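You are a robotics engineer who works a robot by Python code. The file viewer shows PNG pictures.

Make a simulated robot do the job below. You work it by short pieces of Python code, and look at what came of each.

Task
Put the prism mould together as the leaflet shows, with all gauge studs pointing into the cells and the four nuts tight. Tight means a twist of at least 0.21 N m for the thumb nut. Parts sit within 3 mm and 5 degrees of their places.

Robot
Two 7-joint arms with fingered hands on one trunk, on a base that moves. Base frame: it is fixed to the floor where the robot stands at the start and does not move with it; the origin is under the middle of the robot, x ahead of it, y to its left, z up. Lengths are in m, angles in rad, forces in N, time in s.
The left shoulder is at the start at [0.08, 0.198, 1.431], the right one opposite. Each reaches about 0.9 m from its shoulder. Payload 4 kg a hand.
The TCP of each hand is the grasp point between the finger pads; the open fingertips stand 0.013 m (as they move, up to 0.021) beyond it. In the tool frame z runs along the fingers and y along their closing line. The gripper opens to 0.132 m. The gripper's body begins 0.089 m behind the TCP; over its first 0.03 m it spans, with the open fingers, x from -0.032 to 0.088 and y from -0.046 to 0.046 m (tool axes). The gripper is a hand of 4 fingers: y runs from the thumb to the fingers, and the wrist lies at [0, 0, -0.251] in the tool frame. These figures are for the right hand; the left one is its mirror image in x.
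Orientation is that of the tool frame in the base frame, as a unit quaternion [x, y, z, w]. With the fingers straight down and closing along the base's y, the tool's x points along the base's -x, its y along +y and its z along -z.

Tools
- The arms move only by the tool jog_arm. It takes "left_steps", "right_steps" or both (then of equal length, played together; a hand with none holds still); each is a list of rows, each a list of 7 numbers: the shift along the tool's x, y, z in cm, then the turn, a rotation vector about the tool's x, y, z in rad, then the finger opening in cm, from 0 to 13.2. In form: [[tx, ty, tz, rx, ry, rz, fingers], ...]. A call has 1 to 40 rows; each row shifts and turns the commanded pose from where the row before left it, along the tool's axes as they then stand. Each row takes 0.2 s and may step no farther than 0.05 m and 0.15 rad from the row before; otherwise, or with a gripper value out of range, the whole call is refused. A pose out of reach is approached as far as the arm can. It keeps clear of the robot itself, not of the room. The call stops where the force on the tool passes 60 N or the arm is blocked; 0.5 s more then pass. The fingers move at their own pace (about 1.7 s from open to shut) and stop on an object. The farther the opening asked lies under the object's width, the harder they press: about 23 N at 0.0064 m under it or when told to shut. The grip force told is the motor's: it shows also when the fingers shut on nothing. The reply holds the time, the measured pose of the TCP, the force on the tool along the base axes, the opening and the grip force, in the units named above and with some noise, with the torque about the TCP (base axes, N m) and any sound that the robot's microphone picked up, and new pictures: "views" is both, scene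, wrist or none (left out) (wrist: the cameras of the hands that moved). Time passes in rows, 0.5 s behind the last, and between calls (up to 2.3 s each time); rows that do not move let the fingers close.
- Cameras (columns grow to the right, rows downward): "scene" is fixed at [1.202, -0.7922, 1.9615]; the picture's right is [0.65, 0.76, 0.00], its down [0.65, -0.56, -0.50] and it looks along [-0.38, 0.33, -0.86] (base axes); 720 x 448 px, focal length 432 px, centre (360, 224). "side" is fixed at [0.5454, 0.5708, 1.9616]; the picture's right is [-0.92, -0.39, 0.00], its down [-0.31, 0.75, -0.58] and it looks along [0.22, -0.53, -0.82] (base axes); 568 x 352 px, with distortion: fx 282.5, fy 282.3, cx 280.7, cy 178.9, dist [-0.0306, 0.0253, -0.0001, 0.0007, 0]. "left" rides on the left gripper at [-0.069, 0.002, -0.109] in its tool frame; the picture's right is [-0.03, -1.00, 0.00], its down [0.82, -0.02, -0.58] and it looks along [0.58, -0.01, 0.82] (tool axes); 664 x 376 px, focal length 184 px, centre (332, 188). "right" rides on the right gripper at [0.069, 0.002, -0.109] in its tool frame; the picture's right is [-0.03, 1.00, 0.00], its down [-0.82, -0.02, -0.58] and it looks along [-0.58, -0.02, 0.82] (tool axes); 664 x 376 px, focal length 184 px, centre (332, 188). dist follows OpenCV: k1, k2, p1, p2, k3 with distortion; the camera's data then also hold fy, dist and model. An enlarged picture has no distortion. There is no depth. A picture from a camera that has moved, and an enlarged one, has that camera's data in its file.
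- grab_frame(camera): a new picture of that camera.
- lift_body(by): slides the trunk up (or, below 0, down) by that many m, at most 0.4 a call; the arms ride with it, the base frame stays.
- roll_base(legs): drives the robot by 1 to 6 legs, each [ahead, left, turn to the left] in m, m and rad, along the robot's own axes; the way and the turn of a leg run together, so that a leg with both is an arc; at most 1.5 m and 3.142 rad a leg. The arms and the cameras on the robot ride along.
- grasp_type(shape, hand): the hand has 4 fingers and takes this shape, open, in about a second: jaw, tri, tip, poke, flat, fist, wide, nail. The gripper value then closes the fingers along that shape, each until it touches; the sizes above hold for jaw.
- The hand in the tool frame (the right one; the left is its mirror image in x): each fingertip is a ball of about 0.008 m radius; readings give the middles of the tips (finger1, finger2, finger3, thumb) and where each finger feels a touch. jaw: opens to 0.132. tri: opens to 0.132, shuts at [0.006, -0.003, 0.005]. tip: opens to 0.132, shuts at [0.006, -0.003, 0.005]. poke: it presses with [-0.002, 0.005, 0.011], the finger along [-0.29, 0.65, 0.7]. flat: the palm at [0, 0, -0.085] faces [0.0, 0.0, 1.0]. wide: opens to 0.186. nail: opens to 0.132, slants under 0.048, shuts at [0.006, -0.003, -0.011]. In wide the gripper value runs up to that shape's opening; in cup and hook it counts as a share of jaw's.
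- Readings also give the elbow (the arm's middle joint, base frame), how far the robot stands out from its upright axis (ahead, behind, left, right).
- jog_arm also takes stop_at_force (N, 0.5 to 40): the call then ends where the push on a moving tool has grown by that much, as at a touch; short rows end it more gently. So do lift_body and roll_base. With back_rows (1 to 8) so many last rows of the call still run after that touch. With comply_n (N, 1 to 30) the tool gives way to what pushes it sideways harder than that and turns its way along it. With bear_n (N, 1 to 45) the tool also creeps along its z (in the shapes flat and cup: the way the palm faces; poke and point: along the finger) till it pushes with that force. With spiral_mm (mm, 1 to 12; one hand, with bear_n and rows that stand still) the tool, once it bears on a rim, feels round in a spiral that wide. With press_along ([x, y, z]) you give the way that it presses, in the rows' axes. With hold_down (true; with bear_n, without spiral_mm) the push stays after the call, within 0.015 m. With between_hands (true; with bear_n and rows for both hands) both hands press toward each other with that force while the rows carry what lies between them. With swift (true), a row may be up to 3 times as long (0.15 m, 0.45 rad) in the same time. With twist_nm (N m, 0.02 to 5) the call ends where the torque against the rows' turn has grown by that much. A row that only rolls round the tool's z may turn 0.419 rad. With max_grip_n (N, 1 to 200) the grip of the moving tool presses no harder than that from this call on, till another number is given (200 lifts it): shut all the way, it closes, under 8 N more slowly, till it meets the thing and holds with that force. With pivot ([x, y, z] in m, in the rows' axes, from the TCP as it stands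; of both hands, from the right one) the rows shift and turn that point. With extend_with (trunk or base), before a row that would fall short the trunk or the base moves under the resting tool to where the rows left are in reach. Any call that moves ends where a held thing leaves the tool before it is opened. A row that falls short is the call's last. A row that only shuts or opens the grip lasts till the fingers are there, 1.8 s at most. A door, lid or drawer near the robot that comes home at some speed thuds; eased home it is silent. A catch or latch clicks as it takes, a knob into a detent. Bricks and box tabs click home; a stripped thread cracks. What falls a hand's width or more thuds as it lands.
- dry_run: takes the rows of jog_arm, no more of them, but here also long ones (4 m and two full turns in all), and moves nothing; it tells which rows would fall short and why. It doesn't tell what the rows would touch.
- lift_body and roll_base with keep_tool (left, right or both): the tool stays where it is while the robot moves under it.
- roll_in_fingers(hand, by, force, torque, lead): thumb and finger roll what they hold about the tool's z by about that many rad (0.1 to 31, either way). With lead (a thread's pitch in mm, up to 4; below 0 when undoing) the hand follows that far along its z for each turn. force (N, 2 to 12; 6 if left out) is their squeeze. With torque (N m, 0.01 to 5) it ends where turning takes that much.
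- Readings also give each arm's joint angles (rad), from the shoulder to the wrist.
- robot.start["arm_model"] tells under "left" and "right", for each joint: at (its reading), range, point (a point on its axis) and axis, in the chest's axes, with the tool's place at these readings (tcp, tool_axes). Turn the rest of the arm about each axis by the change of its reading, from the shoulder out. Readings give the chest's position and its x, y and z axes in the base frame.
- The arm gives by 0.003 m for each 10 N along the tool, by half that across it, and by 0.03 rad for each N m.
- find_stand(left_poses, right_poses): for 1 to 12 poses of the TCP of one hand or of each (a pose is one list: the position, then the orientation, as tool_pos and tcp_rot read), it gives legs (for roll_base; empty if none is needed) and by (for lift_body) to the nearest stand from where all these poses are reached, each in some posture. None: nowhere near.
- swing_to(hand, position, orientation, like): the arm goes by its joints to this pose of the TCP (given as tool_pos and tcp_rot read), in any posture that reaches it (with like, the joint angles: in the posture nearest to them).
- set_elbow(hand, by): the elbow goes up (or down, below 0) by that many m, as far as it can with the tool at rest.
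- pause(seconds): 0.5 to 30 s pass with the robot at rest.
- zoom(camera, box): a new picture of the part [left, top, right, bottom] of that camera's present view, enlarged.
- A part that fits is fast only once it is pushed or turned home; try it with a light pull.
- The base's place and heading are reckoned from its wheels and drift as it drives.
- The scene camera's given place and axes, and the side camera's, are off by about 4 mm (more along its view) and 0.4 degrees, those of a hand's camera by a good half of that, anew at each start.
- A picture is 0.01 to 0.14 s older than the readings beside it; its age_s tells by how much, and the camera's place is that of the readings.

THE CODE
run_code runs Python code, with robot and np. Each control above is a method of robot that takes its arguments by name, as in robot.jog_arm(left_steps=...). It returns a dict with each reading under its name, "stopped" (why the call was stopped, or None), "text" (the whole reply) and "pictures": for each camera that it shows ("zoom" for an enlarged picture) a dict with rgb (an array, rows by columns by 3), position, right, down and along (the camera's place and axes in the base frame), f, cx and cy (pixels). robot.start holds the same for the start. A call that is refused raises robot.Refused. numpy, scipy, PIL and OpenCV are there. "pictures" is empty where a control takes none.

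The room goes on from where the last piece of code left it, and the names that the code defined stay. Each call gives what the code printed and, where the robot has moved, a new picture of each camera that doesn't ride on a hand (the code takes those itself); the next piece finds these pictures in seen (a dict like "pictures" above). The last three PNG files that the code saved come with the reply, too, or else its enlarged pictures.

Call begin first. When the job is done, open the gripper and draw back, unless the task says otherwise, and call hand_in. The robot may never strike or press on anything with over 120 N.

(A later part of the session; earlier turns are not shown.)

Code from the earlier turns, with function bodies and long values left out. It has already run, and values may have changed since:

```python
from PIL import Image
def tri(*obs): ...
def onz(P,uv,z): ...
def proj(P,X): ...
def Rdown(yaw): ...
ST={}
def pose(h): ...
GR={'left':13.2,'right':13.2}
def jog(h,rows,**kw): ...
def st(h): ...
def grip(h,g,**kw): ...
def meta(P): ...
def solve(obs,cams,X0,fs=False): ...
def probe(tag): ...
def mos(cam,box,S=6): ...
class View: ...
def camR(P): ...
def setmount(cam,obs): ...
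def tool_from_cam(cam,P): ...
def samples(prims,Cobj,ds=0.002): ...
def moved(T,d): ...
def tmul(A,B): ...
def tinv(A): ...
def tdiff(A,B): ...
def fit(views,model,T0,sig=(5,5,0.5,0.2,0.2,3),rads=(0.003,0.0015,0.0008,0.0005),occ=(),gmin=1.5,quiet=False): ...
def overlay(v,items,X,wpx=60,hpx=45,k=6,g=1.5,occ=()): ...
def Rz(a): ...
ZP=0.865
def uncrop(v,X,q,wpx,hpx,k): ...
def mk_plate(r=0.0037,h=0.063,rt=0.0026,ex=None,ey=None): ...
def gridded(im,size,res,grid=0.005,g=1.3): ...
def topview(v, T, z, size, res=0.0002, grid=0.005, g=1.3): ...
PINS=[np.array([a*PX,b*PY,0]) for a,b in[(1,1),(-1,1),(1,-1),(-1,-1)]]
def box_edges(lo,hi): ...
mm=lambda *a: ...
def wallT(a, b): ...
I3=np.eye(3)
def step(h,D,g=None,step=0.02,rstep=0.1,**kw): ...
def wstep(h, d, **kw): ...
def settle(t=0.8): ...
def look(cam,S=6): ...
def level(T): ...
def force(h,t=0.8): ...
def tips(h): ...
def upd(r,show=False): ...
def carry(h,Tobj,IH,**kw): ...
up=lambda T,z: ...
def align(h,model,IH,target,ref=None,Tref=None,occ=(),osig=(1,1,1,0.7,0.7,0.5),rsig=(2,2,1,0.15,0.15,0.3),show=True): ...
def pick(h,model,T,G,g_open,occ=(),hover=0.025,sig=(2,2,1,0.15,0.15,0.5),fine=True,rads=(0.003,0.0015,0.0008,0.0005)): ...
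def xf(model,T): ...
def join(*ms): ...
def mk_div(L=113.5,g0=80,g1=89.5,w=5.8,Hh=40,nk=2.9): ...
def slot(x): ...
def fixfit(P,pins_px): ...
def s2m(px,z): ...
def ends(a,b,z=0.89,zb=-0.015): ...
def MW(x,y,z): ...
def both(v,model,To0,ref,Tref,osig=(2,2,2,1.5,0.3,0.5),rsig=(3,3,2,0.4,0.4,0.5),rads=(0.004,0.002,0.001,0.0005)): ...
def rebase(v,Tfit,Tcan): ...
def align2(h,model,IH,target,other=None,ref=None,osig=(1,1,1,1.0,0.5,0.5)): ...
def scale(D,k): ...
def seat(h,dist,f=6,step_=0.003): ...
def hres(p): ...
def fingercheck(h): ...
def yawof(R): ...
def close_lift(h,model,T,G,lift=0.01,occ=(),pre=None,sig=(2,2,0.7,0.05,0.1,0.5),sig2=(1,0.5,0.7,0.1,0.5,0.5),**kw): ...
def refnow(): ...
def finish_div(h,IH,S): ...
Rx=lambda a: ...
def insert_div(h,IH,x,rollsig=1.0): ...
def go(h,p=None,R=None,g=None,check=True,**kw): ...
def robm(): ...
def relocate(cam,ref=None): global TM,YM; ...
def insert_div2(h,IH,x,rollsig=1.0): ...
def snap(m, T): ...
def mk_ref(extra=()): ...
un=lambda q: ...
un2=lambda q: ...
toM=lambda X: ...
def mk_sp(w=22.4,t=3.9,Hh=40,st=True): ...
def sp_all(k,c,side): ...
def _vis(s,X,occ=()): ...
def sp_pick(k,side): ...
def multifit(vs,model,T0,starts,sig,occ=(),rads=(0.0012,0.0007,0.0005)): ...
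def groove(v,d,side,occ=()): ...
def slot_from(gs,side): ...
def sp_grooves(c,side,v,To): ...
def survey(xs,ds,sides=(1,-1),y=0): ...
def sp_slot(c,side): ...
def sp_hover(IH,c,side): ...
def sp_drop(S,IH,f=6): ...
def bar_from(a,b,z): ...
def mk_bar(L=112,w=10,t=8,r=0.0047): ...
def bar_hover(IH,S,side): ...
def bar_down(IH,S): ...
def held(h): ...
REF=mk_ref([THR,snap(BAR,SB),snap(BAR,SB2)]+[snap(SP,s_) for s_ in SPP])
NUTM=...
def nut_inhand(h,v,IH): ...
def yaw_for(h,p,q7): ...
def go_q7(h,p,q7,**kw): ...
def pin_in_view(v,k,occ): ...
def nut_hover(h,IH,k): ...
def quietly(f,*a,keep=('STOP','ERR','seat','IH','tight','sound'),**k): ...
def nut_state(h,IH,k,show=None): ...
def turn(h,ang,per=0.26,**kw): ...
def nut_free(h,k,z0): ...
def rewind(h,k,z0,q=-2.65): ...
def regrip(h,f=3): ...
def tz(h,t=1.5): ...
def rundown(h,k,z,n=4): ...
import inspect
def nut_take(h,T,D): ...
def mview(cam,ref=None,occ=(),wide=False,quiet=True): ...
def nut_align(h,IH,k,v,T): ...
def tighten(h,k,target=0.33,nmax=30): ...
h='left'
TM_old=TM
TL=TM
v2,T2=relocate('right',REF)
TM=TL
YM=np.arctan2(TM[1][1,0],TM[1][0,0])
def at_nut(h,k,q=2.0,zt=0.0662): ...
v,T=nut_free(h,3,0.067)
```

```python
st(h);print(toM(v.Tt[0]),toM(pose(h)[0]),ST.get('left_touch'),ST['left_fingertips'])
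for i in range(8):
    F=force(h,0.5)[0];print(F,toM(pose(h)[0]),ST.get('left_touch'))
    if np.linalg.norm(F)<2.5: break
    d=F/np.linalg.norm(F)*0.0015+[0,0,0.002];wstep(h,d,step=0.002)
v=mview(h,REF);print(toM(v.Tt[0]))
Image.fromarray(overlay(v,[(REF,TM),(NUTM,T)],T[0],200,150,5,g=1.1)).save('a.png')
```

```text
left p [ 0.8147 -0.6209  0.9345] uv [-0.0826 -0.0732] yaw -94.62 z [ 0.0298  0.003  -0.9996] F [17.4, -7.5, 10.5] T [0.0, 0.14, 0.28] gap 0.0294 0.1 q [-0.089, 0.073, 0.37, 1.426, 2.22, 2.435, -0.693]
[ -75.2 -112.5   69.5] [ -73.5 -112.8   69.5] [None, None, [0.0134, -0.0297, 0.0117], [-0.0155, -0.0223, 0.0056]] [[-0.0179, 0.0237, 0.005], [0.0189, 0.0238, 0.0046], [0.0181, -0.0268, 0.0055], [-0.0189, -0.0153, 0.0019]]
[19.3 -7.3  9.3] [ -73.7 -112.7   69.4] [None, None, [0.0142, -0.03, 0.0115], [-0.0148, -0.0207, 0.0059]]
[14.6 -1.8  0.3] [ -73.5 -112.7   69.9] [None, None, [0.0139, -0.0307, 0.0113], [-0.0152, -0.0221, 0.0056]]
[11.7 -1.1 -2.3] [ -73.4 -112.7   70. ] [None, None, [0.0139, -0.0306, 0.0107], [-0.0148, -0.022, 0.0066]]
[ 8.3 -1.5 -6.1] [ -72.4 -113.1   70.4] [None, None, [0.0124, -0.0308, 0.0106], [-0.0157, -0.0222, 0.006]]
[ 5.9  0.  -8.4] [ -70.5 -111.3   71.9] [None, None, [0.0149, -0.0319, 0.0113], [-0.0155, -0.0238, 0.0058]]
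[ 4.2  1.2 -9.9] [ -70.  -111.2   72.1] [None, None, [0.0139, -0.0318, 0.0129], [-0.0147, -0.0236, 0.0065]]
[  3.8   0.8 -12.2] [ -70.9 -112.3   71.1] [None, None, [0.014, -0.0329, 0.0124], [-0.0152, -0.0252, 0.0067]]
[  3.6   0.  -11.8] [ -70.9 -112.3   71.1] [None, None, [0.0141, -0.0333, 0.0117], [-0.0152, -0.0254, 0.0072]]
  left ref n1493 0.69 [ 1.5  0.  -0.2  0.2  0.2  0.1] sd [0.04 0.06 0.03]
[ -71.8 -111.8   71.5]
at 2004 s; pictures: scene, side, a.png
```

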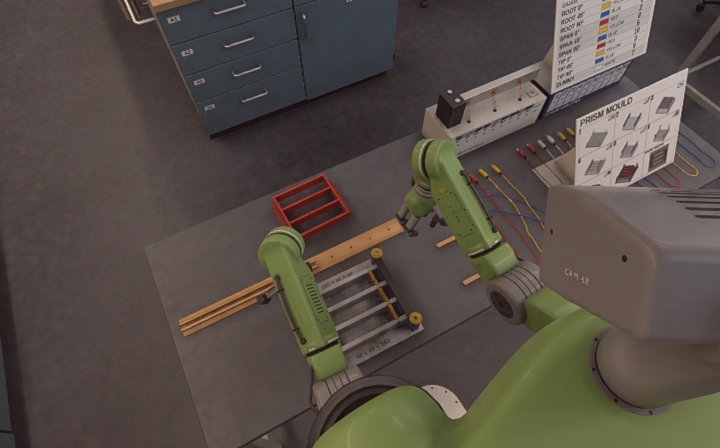

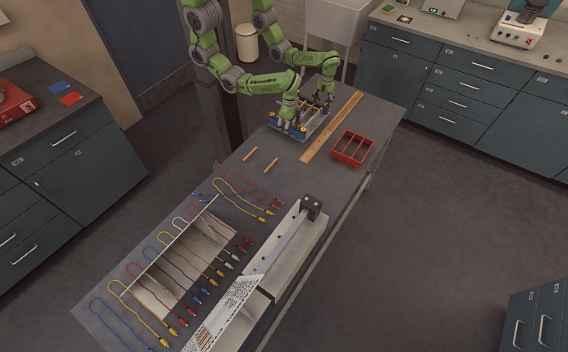

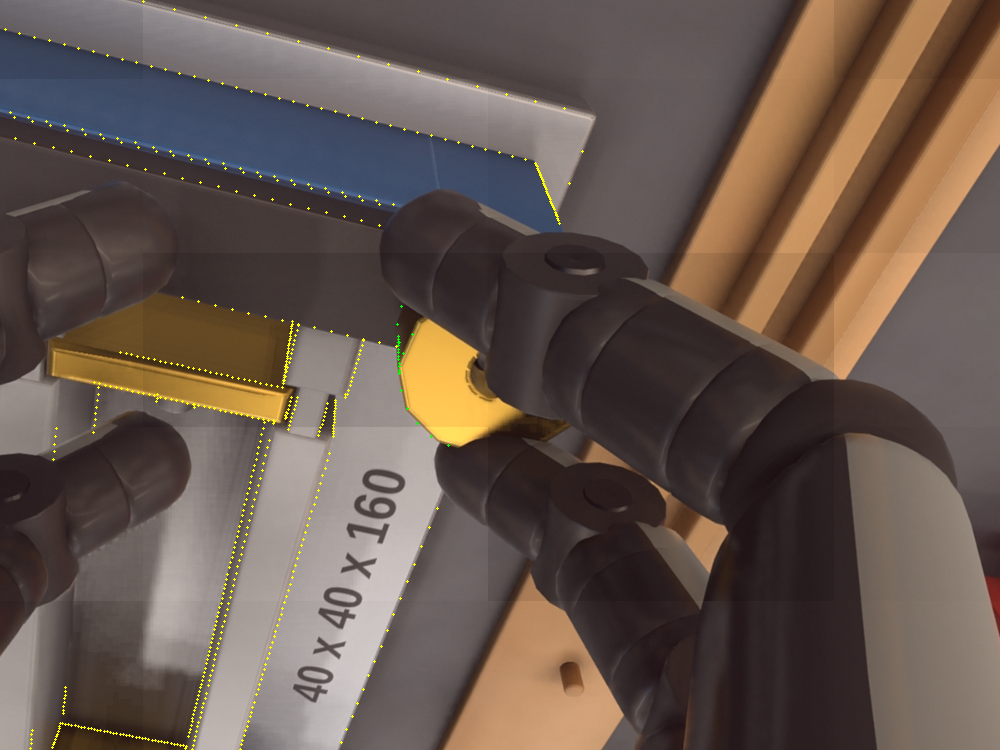

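```python
print(ST['left_fingertips'],ST['left_finger_gap'])
p,R=pose(h);print('nut in tool',(R.T@(tmul(TM,(PINS[3]+[0,0,0.067],I3))[0]-p)*1000).round(1))
for i in range(10):
    r=jog(h,[[0,0.2,0,0,0,0,GR[h]]]);F,Tq=force(h,0.5);print(F,Tq,toM(pose(h)[0]),ST.get('left_touch'),np.array(ST['left_fingertips'])[2:,1:].ravel())
    if np.linalg.norm(F)<2.5 or np.linalg.norm(F)>26 or ST.get('left_touch') is None: break
v=mview(h,REF);print(toM(v.Tt[0]))
Image.fromarray(overlay(v,[(REF,TM),(NUTM,T)],T[0],200,150,5,g=1.1)).save('a.png')
```

```text
[[-0.0179, 0.0237, 0.005], [0.0189, 0.0238, 0.0046], [0.0183, -0.0298, 0.0073], [-0.0194, -0.0193, 0.0035]] 0.0294
nut in tool [  0.3 -30.    2.7]
[  2.4   0.6 -18.2] [ 0.42 -0.51  0.26] [ -68.6 -111.1   71.8] [None, None, [0.0145, -0.0337, 0.0119], [-0.0146, -0.0267, 0.0069]] [-0.0311  0.0067 -0.0207  0.0029]
[  2.3   0.  -22.4] [ 0.36 -0.56  0.3 ] [ -66.4 -111.7   70.4] [None, None, [0.0131, -0.0357, 0.0125], [-0.0143, -0.0269, 0.0068]] [-0.0315  0.0069 -0.0215  0.004 ]
[  0.1   2.7 -22.9] [ 0.36 -0.64  0.26] [ -66.4 -110.7   71.4] [None, None, [0.0138, -0.0354, 0.0115], [-0.015, -0.0277, 0.0067]] [-0.0315  0.0069 -0.0215  0.004 ]
[ -2.4   2.7 -21.6] [ 0.26 -0.61  0.26] [ -65.4 -111.4   72.8] [None, None, [0.0142, -0.0369, 0.0126], [-0.0154, -0.0298, 0.0069]] [-0.0323  0.0077 -0.0235  0.004 ]
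[ -3.1  -0.3 -19.7] [ 0.27 -0.59  0.3 ] [ -65.  -111.3   72.8] [None, None, [0.0138, -0.0382, 0.011], [-0.0159, -0.0303, 0.0065]] [-0.0323  0.0077 -0.0235  0.004 ]
[0.3 0.4 0.4] [0.04 0.01 0.01] [ -60.3 -109.5   79.9] None [-0.0236  0.005  -0.019   0.0042]
  left ref n1647 0.66 [ 0.2  0.1 -0.7  0.1  0.2  0.2] sd [0.04 0.06 0.02]
[ -62.7 -110.    80. ]
at 2011 s; pictures: scene, side, a.png
```

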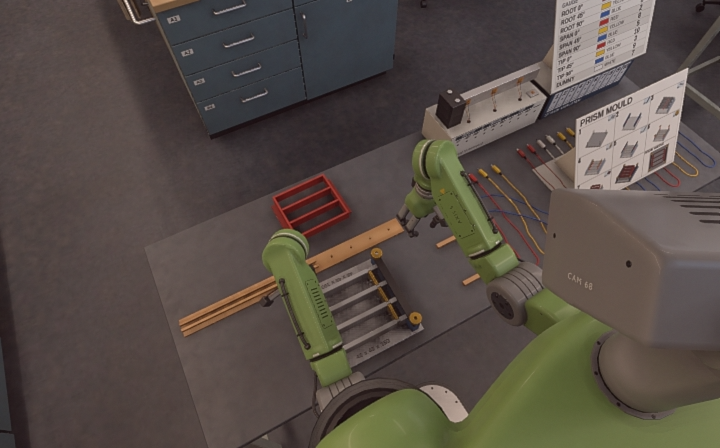

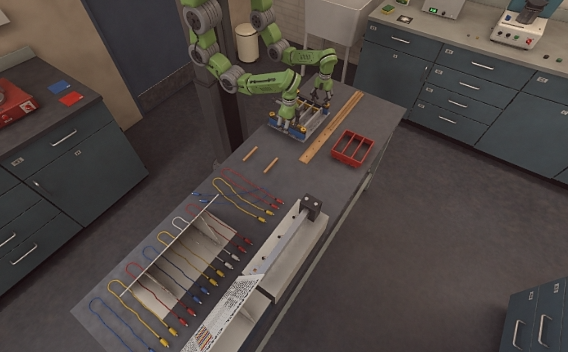

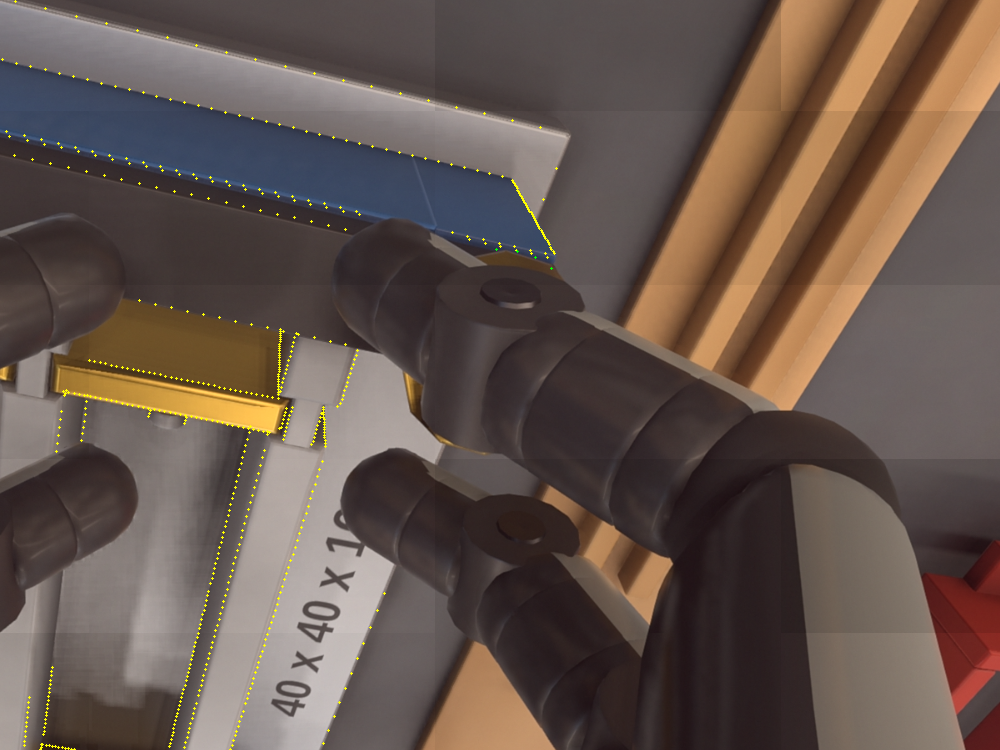

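```python
wstep(h,[0,0,0.05],step=0.01);grip(h,13.2)
go('left',MW(-170,-60,160),Rdown(YM+np.pi));st('left')
v=look('left');Tc=(MW(-340,40,25),TM[1])
Image.fromarray(overlay(v,[],Tc[0],300,220,4,g=1.2)).save('a.png')
```

```text
left p [ 0.7381 -0.543   1.0261] uv [-0.174  -0.0134] yaw 163.79 z [ 0.0003  0.002  -1.    ] F [-1.0, -0.4, 0.0] T [-0.03, -0.04, 0.02] gap 0.1318 0.0 q [-0.192, 0.244, 0.829, 0.803, 2.243, 2.388, -2.332]
at 2019 s; pictures: scene, side, a.png
```

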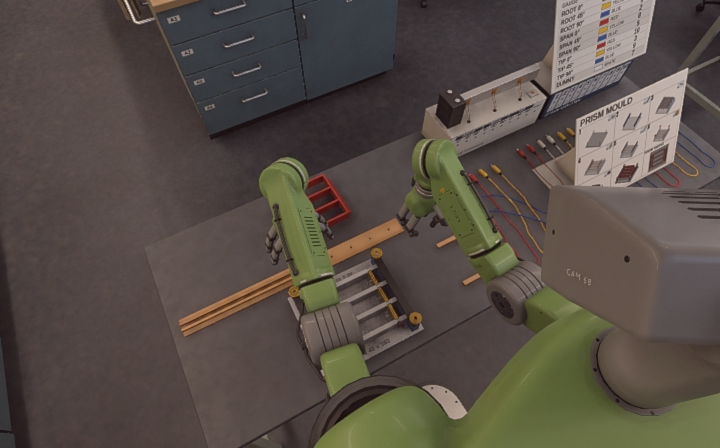

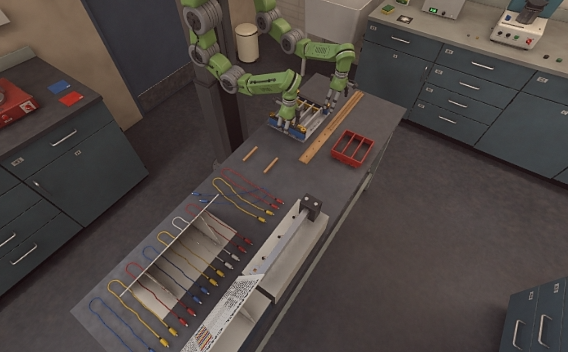

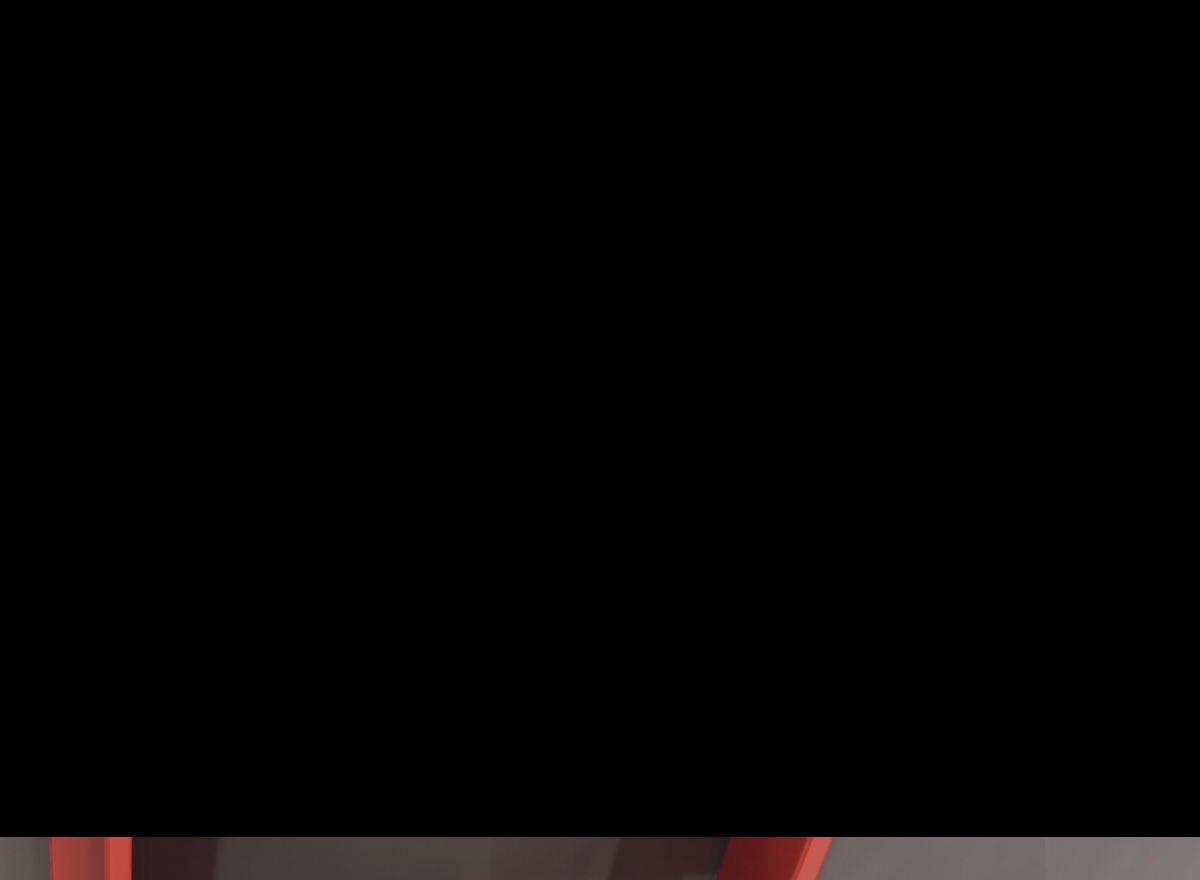

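```python
go('left',MW(-80,-300,160),Rdown(YM-np.pi/2));st('left')
print(robm())
r=upd(robot.roll_base(legs=[[0.11,0,0]]));print(robm())
go('right',MW(-60,60,170),Rdown(YM+np.pi/2),g=3.4);st('right')
v,T=relocate('right',REF);print(robm())
Image.fromarray(overlay(v,[(REF,T)],TM[0],400,300,3,g=1.3)).save('a.png')
```

```text
left p [ 0.7553 -0.7989  1.0229] uv [-0.1027 -0.2597] yaw -106.42 z [ 0.0004  0.0028 -1.    ] F [0.1, -0.4, 0.4] T [-0.01, 0.02, -0.01] gap 0.1318 0.1 q [0.337, 0.012, 0.862, 1.112, 2.061, 2.625, -1.478]
(array([0.405, 0.069]), np.float64(183.1))
(array([0.299, 0.069]), np.float64(183.0))
right p [ 0.8805 -0.4591  1.0351] uv [-0.0528  0.0989] yaw 74.06 z [-0.0052  0.0036 -1.    ] F [0.9, 0.3, -0.4] T [0.03, -0.02, 0.01] gap 0.0361 0.1 q [-0.597, -0.595, 1.262, 1.367, 1.957, 2.737, 2.602]
relocate 1772 0.63 [ 3.76  0.41 -0.42  0.03  0.3   0.29] [0.04 0.06 0.12 0.08 0.05 0.03]
(array([0.296, 0.067]), np.float64(182.7))
at 2029 s; pictures: scene, side, a.png
```

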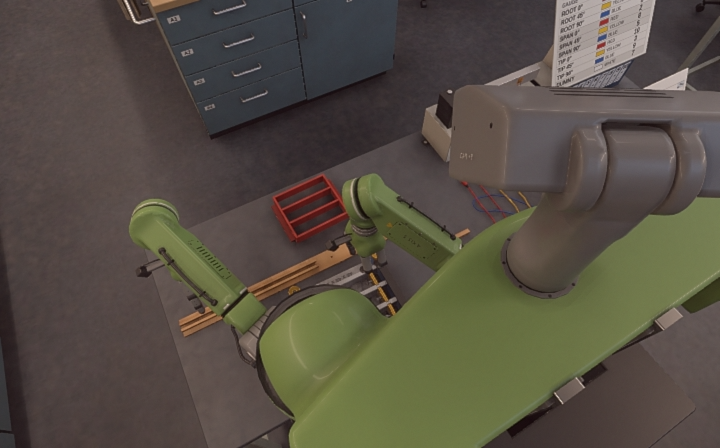

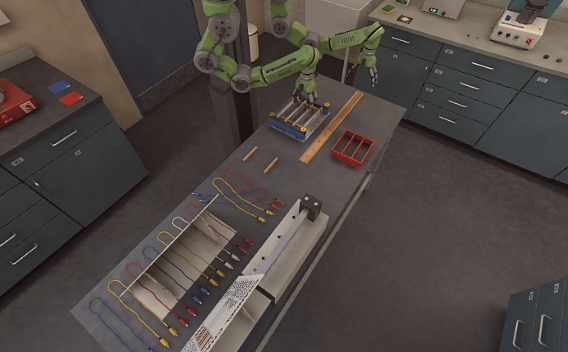

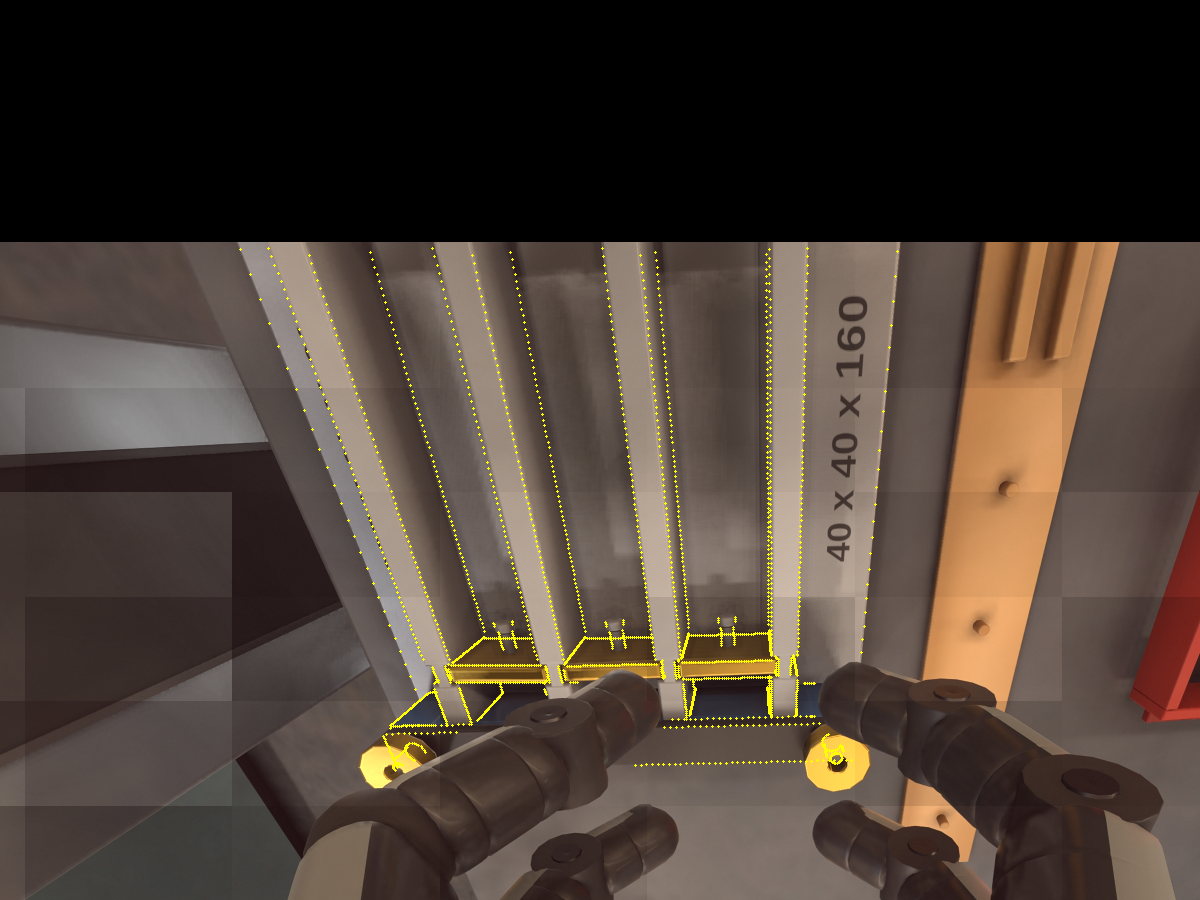

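```python
def tighten2(h,k,target=0.33,nmax=14,f=10,da=0.06):
    X=tmul(TM,(PINS[k]+[0,0,0.066],I3))[0]
    grip(h,0,max_grip_n=f);settle(1.5);print('gripped',force(h,1),ST[h+'_finger_gap'],np.array(ST[h+'_fingertips'])[:,1]*1000)
    ims=[look(h).crop(X,70,70,6)[0]];log=[]
    for i in range(nmax):
        r=turn(h,da,per=0.03);T0=ST[h+'_wrist_torque'][2];F,T=force(h,0.5);log.append(T0);ty=np.array(ST[h+'_fingertips'])[:,1]*1000
        print(i,r['stopped'],F,T0,T[2],ST[h+'_joint angles'][6],ST[h+'_finger_force'],ty)
        if r['stopped'] or (len(log)>1 and np.mean(log[-2:])>target-0.01 and T[2]>0.26) or min(T0,T[2]+0.1)>0.42: break
        if min(ty[0],ty[1],-ty[2],-ty[3])<-1.0 or np.hypot(*F[:2])>7: print('fingers shifting');break
    ims.append(look(h).crop(X,70,70,6)[0]);Image.fromarray(np.hstack(ims).astype(np.uint8)).save('a.png')
h='right'
v,T=at_nut(h,3,q=1.5,zt=0.0655)
regrip(h);print(ST.get('right_touch'))
tighten2(h,3)
```

```text
free nut dxy [-0.1  0. ] top 66.6 0.84
free nut dxy [-0.2 -0.3] top 67.1 0.93
free nut dxy [0.  0.2] top 66.8 0.85
tool [ -99.8 -117.9   65.5]
[[0.0137, 0.0051, 0.006], [-0.014, 0.0035, 0.0067], [-0.0141, -0.0041, 0.0063], [0.014, -0.004, 0.0049]]
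gripped (array([ 0.2,  1.7, -0.1]), array([ 0.  , -0.01,  0.05])) 0.0 [ 6.6  4.  -4.9 -4.9]
0 None [ 0.   0.8 -0.2] 0.08 0.05 -0.843 9.9 [ 5.   4.  -4.7 -4.9]
1 None [1.3 0.3 0.3] 0.13 0.15 -0.787 9.8 [ 3.9  4.  -3.8 -4.9]
2 None [ 2.8 -0.3 -0.3] 0.17 0.18 -0.731 9.4 [ 3.9  4.  -2.7 -5.2]
3 None [ 3.2 -0.1 -0.9] 0.17 0.22 -0.667 10.1 [ 2.6  6.6 -1.5 -5.2]
4 None [ 3.5  0.8 -0.4] 0.2 0.21 -0.606 10.1 [ 1.6  6.6 -1.5 -5.2]
5 None [2.9 1.6 0. ] 0.25 0.21 -0.548 9.5 [ 2.1  7.7 -1.1 -5.2]
6 None [ 3.1 -0.2  0.9] 0.3 0.32 -0.492 9.9 [ 2.1  7.7 -1.9 -5.4]
7 None [ 2.7  0.  -0.6] 0.38 0.35 -0.438 10.4 [ 2.1  7.7 -1.9 -5.4]
at 2060 s; pictures: scene, side, a.png
```

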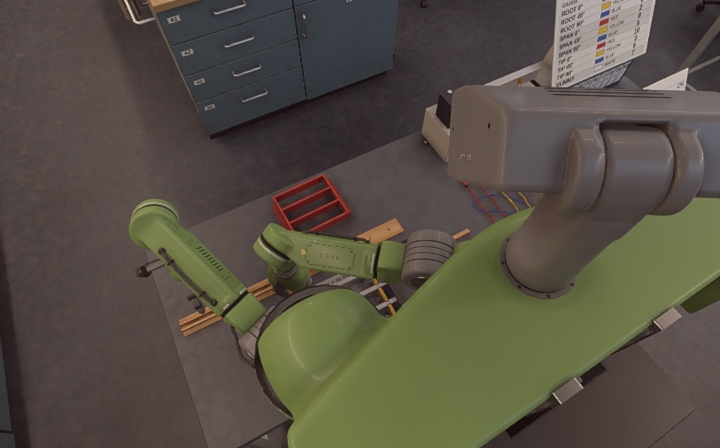

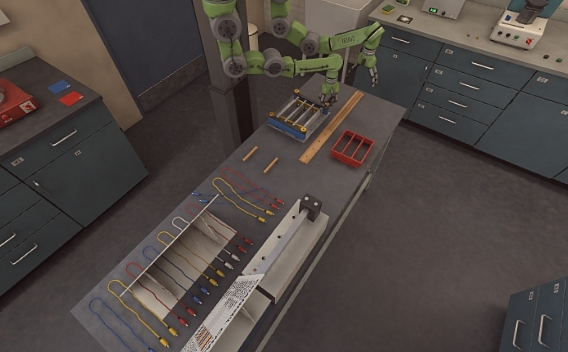

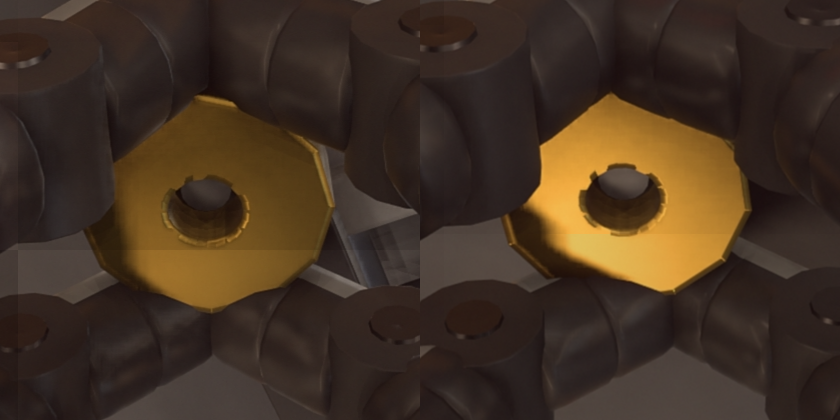

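```python
def let_go(h):
    turn(h,-0.05,per=0.05);grip(h,3.2,max_grip_n=200);F=force(h,0.6)[0];print('open',F,ST.get(h+'_touch'))
    assert np.linalg.norm(F)<4
    wstep(h,[0,0,0.02],step=0.005,stop_at_force=6);wstep(h,[0,0,0.04],step=0.01)
let_go(h)
v,T=at_nut(h,1,q=1.0,zt=0.0655)
regrip(h);print(ST.get('right_touch'))
tighten2(h,1)
```

```text
open [ 0.1 -0.4  0.9] None
free nut dxy [0.1 0.3] top 66.2 0.9
free nut dxy [0.1 0.2] top 65.9 0.81
free nut dxy [0.2 0.1] top 66.6 0.86
free nut dxy [0.1 0.1] top 66.4 0.91
tool [-99.7 118.2  65.6]
[[0.0143, 0.0083, 0.0047], [-0.0131, 0.0043, 0.0041], [-0.0119, -0.0069, 0.0045], [0.0139, -0.0058, 0.005]]
gripped (array([0.3, 2.8, 0.4]), array([0.02, 0.  , 0.12])) 0.0012 [ 8.4  7.4 -6.  -6.4]
0 None [0.  2.1 0.4] 0.19 0.19 -0.974 9.9 [ 7.4  7.4 -4.4 -6.5]
1 None [1.6 2.7 0.3] 0.22 0.23 -0.922 9.7 [ 5.9  7.5 -4.2 -6.1]
2 None [0.8 2.6 0.1] 0.23 0.25 -0.871 9.6 [ 6.   7.6 -4.9 -6.1]
3 None [2.1 3.4 0.1] 0.25 0.21 -0.81 9.7 [ 5.8  7.6 -4.1 -6.1]
4 None [ 4.4  0.3 -0.4] 0.15 0.17 -0.749 10.3 [ 5.8  7.6 -4.1 -6.1]
5 None [ 3.6 -2.1 -0.5] 0.2 0.22 -0.693 9.8 [ 5.4  7.6 -3.6 -6.1]
6 None [ 3.8  1.3 -0.3] 0.2 0.27 -0.639 10.5 [ 4.1  7.6 -3.6 -5.4]
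7 None [ 6.4  1.3 -0.8] 0.26 0.3 -0.585 9.8 [ 4.1  7.6 -2.  -5.4]
8 None [ 6.1  1.1 -0.3] 0.3 0.33 -0.527 9.9 [ 3.3  9.1 -0.7 -5. ]
9 None [2.9 1.  0.3] 0.32 0.3 -0.475 10.2 [ 2.4  9.1 -0.7 -6.2]
10 None [2.9 1.1 0. ] 0.36 0.31 -0.415 10.3 [ 2.4 10.5  0.7 -6.2]
at 2096 s; pictures: scene, side, a.png
```

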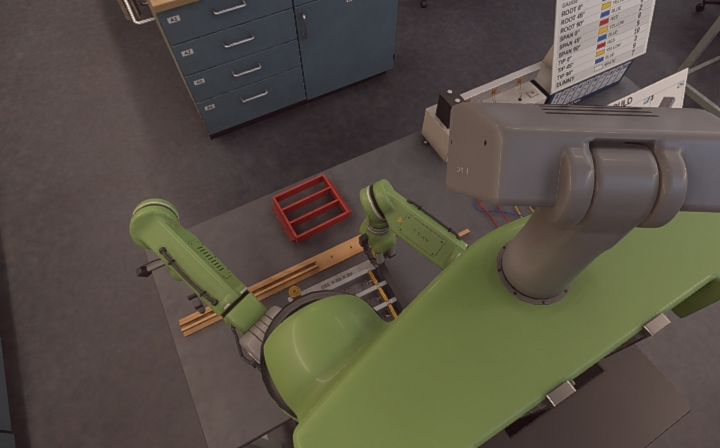

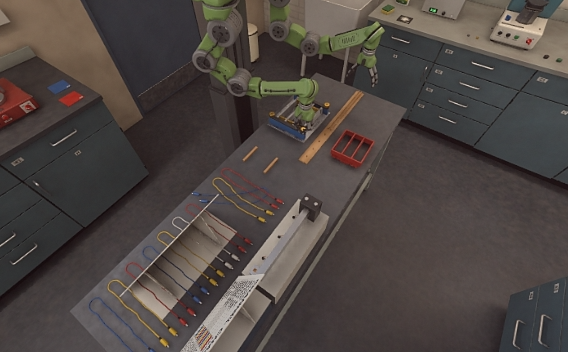

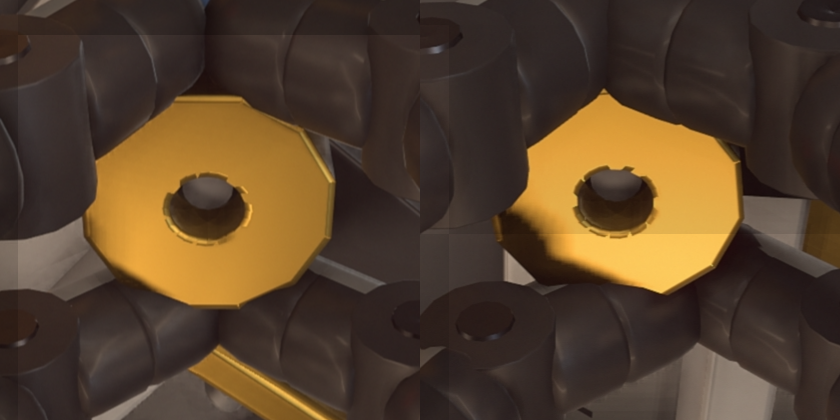

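```python
let_go(h)
grip(h,13.2)
go('right',MW(-300,40,170),Rdown(YM+np.pi));st('right')
v=look('right');Tc=(MW(-340,40,25),TM[1])
Image.fromarray(overlay(v,[],Tc[0],340,260,4,g=1.2)).save('a.png')
```

```text
open [0.2 0.2 1.2] None
right p [ 0.6414 -0.4145  1.0354] uv [-0.2959  0.0916] yaw 163.90 z [-0.0062 -0.0011 -1.    ] F [-0.4, 0.2, 0.4] T [0.0, -0.01, 0.0] gap 0.1315 0.0 q [-0.363, 0.456, 0.721, 0.66, 2.295, 2.307, 1.136]
at 2107 s; pictures: scene, side, a.png
```

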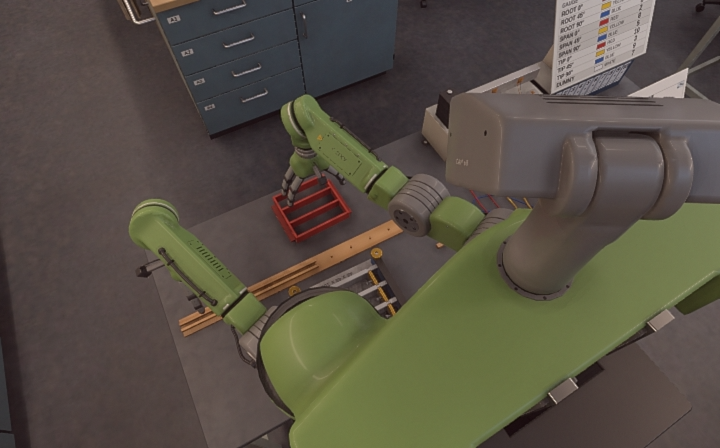

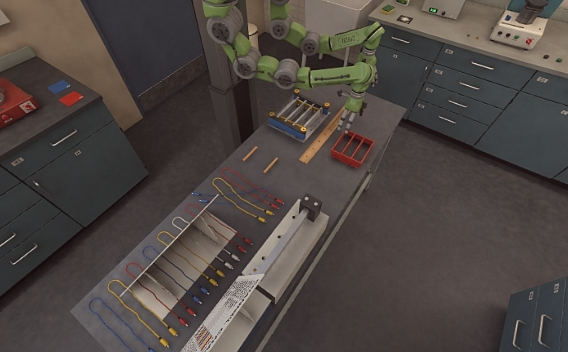

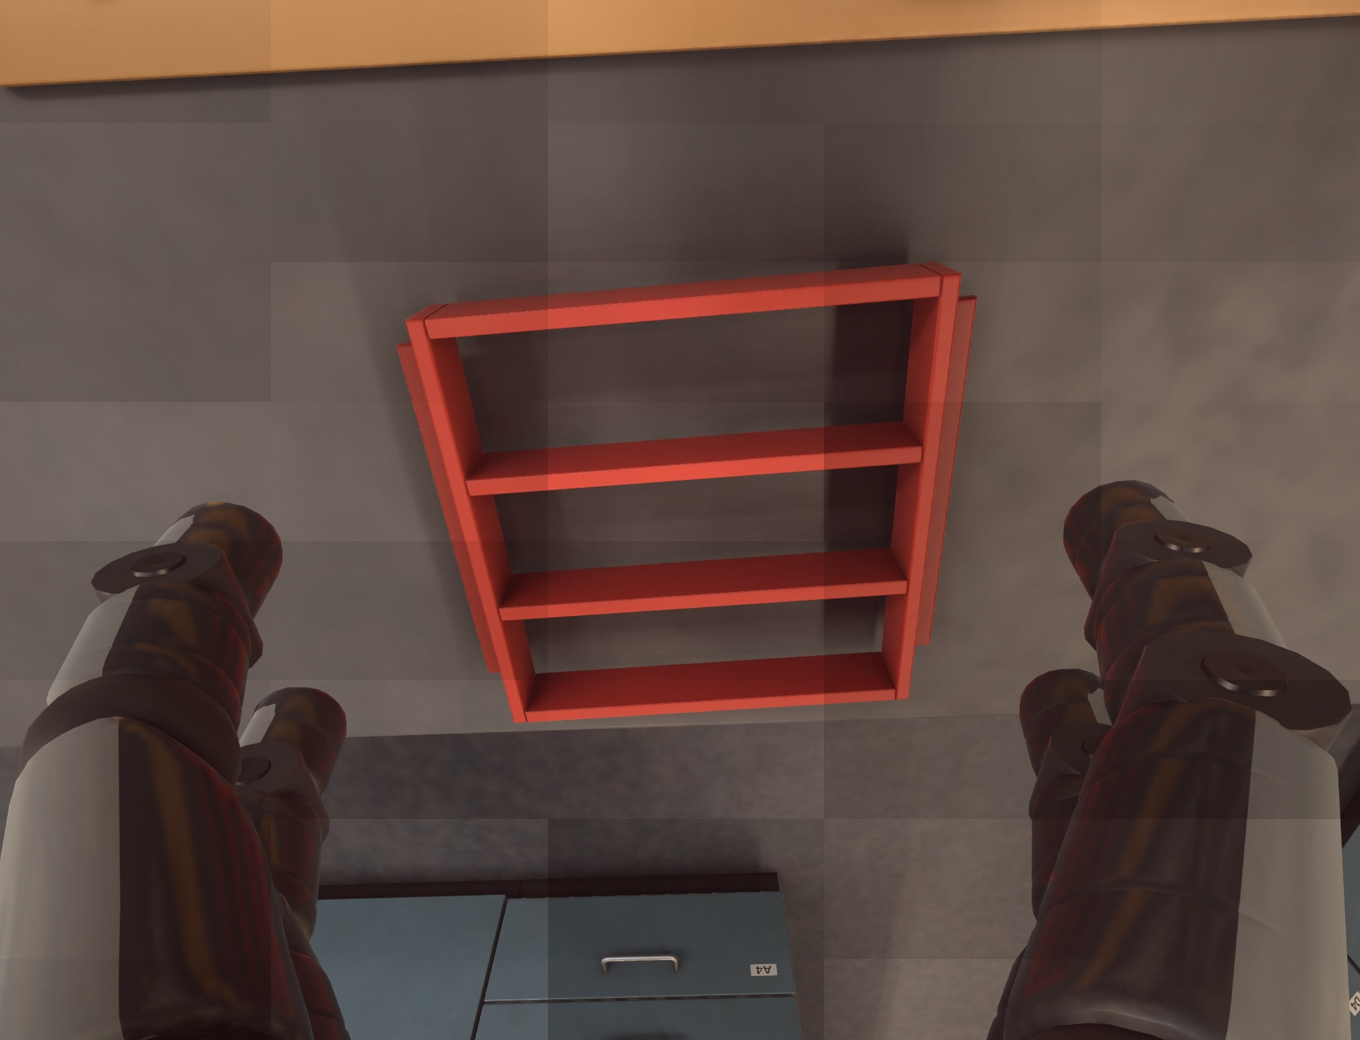

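```python
VS=[v];v.crop(Tc[0],340,260,1)
go('right',MW(-215,40,50),Rdown(YM+np.pi),stop_at_force=15);settle();v2=look('right');im2=overlay(v2,[],MW(-330,40,10),400,200,3.5,g=1.3);VS.append(v2)
go('right',MW(-215,40,110));go('right',MW(-290,200,110),Rdown(YM-np.pi/2));go('right',MW(-290,190,60),stop_at_force=15);settle();v3=look('right');im3=overlay(v3,[],MW(-340,70,10),400,200,3.5,g=1.3);VS.append(v3)
Image.fromarray(im2).save('a.png');Image.fromarray(im3).save('b.png');st('right')
```

```text
right p [ 0.6954 -0.2707  0.9231] uv [-0.2738  0.2436] yaw -105.94 z [ 0.0044  0.0008 -1.    ] F [-0.2, 1.0, 0.9] T [0.02, 0.02, 0.01] gap 0.1315 0.1 q [-0.087, 0.187, 0.798, 0.621, 2.496, 1.963, -0.508]
at 2123 s; pictures: scene, side, a.png, b.png
```

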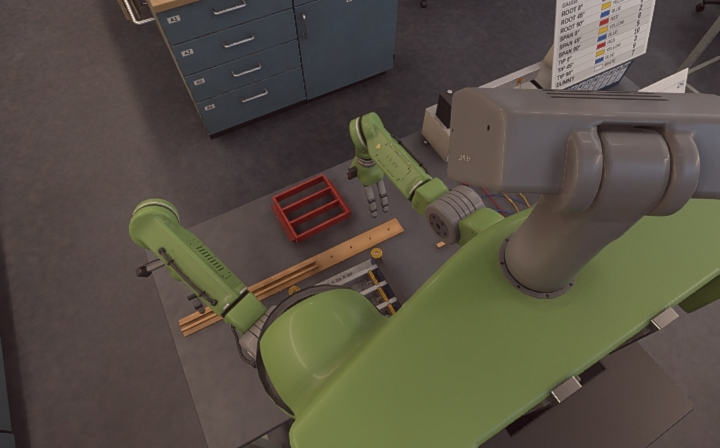

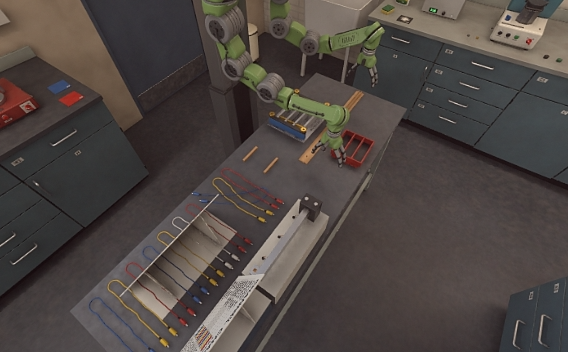

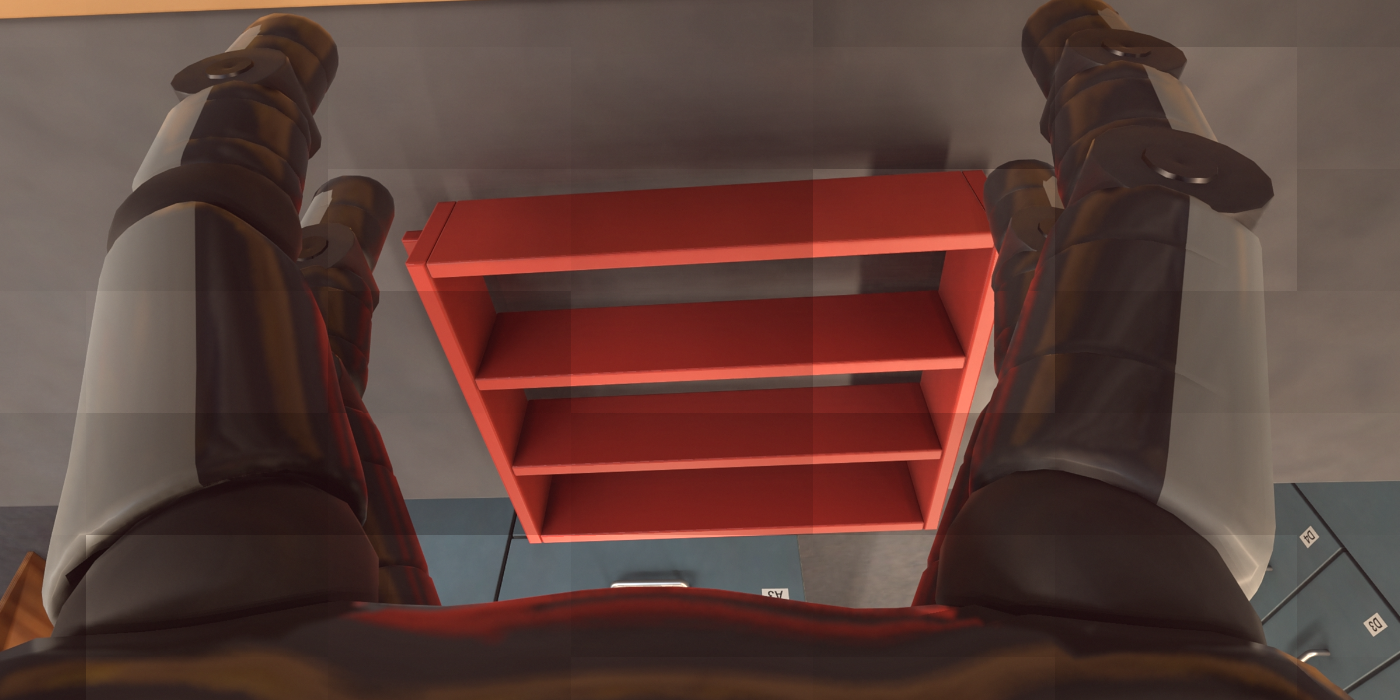

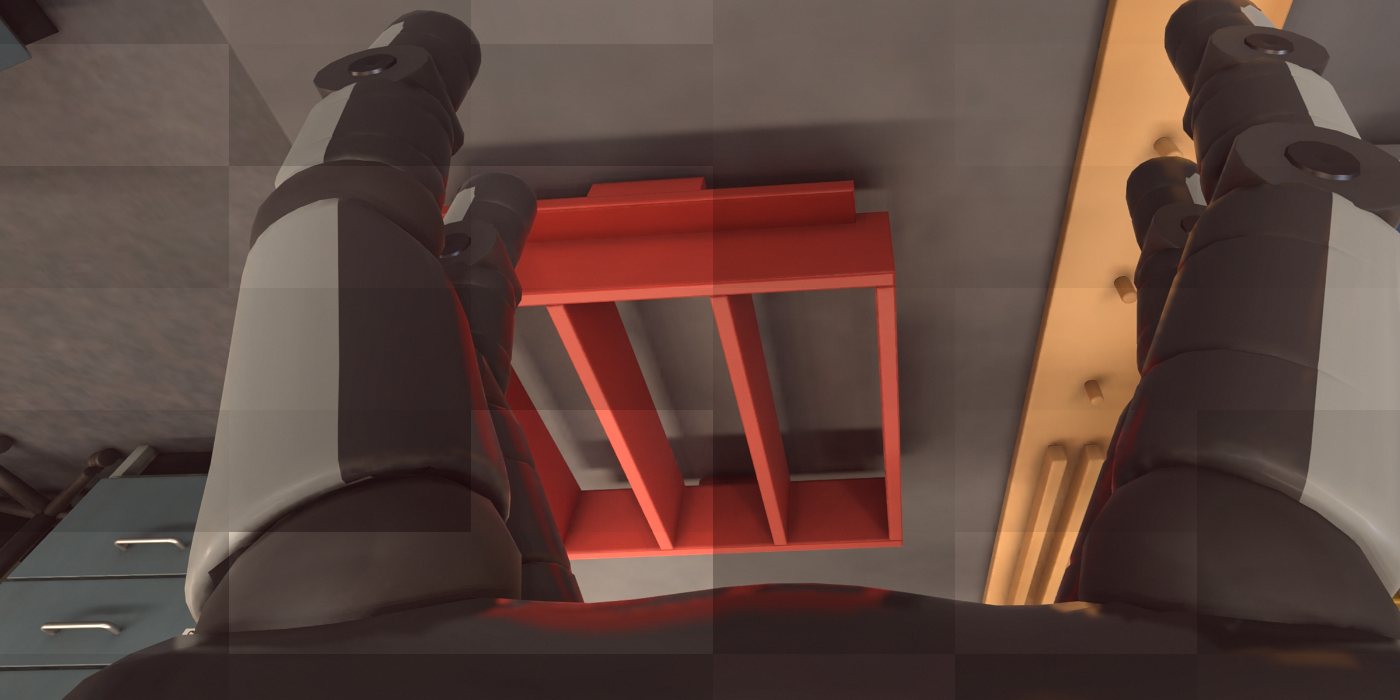

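```python
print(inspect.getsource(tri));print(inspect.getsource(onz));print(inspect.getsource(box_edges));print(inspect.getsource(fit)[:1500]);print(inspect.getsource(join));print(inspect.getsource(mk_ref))
def unc(v,X,w,h_,k):
    c=proj(v.P,X);return lambda a,b:(v.P,np.array([a,b])/k+c-[w/2,h_/2])
u1=unc(VS[0],Tc[0],340,260,4);u2=unc(v2,MW(-330,40,10),400,200,3.5);u3=unc(v3,MW(-340,70,10),400,200,3.5)
```

```text
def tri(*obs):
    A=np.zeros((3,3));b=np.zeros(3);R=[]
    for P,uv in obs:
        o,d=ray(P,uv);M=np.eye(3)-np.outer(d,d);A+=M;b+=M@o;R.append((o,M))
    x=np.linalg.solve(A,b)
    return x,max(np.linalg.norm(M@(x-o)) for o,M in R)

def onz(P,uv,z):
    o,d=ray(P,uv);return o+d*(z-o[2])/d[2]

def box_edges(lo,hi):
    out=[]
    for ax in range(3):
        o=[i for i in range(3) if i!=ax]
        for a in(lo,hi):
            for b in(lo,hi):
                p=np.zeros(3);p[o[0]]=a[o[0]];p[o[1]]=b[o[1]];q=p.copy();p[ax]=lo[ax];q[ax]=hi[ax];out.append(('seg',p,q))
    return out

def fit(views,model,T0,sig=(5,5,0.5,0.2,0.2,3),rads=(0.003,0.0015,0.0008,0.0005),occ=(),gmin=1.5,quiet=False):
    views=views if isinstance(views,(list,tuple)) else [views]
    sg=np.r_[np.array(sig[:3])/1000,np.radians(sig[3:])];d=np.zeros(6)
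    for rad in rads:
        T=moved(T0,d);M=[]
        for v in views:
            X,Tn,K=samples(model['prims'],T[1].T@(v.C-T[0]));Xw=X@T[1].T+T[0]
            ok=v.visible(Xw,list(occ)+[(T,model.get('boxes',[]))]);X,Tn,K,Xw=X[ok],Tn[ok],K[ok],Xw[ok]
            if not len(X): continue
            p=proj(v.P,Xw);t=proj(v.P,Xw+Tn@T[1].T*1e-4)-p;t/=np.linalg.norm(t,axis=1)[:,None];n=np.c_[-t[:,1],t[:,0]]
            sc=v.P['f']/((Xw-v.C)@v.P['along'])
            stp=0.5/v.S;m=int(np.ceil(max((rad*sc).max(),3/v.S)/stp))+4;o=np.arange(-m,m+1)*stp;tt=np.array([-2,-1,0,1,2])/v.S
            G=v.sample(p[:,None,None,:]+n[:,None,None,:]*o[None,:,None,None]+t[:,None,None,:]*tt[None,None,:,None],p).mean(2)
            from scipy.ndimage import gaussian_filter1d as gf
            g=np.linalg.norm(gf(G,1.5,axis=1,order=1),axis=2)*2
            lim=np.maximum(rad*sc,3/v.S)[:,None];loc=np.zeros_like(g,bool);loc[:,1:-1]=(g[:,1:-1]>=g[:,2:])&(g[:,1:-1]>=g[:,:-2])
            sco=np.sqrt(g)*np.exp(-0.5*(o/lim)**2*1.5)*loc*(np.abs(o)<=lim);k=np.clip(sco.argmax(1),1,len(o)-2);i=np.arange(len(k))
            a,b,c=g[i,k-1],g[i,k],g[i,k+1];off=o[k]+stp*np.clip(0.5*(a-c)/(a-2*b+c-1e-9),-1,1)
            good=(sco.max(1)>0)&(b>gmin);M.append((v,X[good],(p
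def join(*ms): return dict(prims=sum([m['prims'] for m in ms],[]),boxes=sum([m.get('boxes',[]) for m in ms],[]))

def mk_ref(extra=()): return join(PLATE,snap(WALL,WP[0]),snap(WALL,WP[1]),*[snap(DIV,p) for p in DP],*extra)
at 2123 s; pictures: none, as the robot has not moved
```

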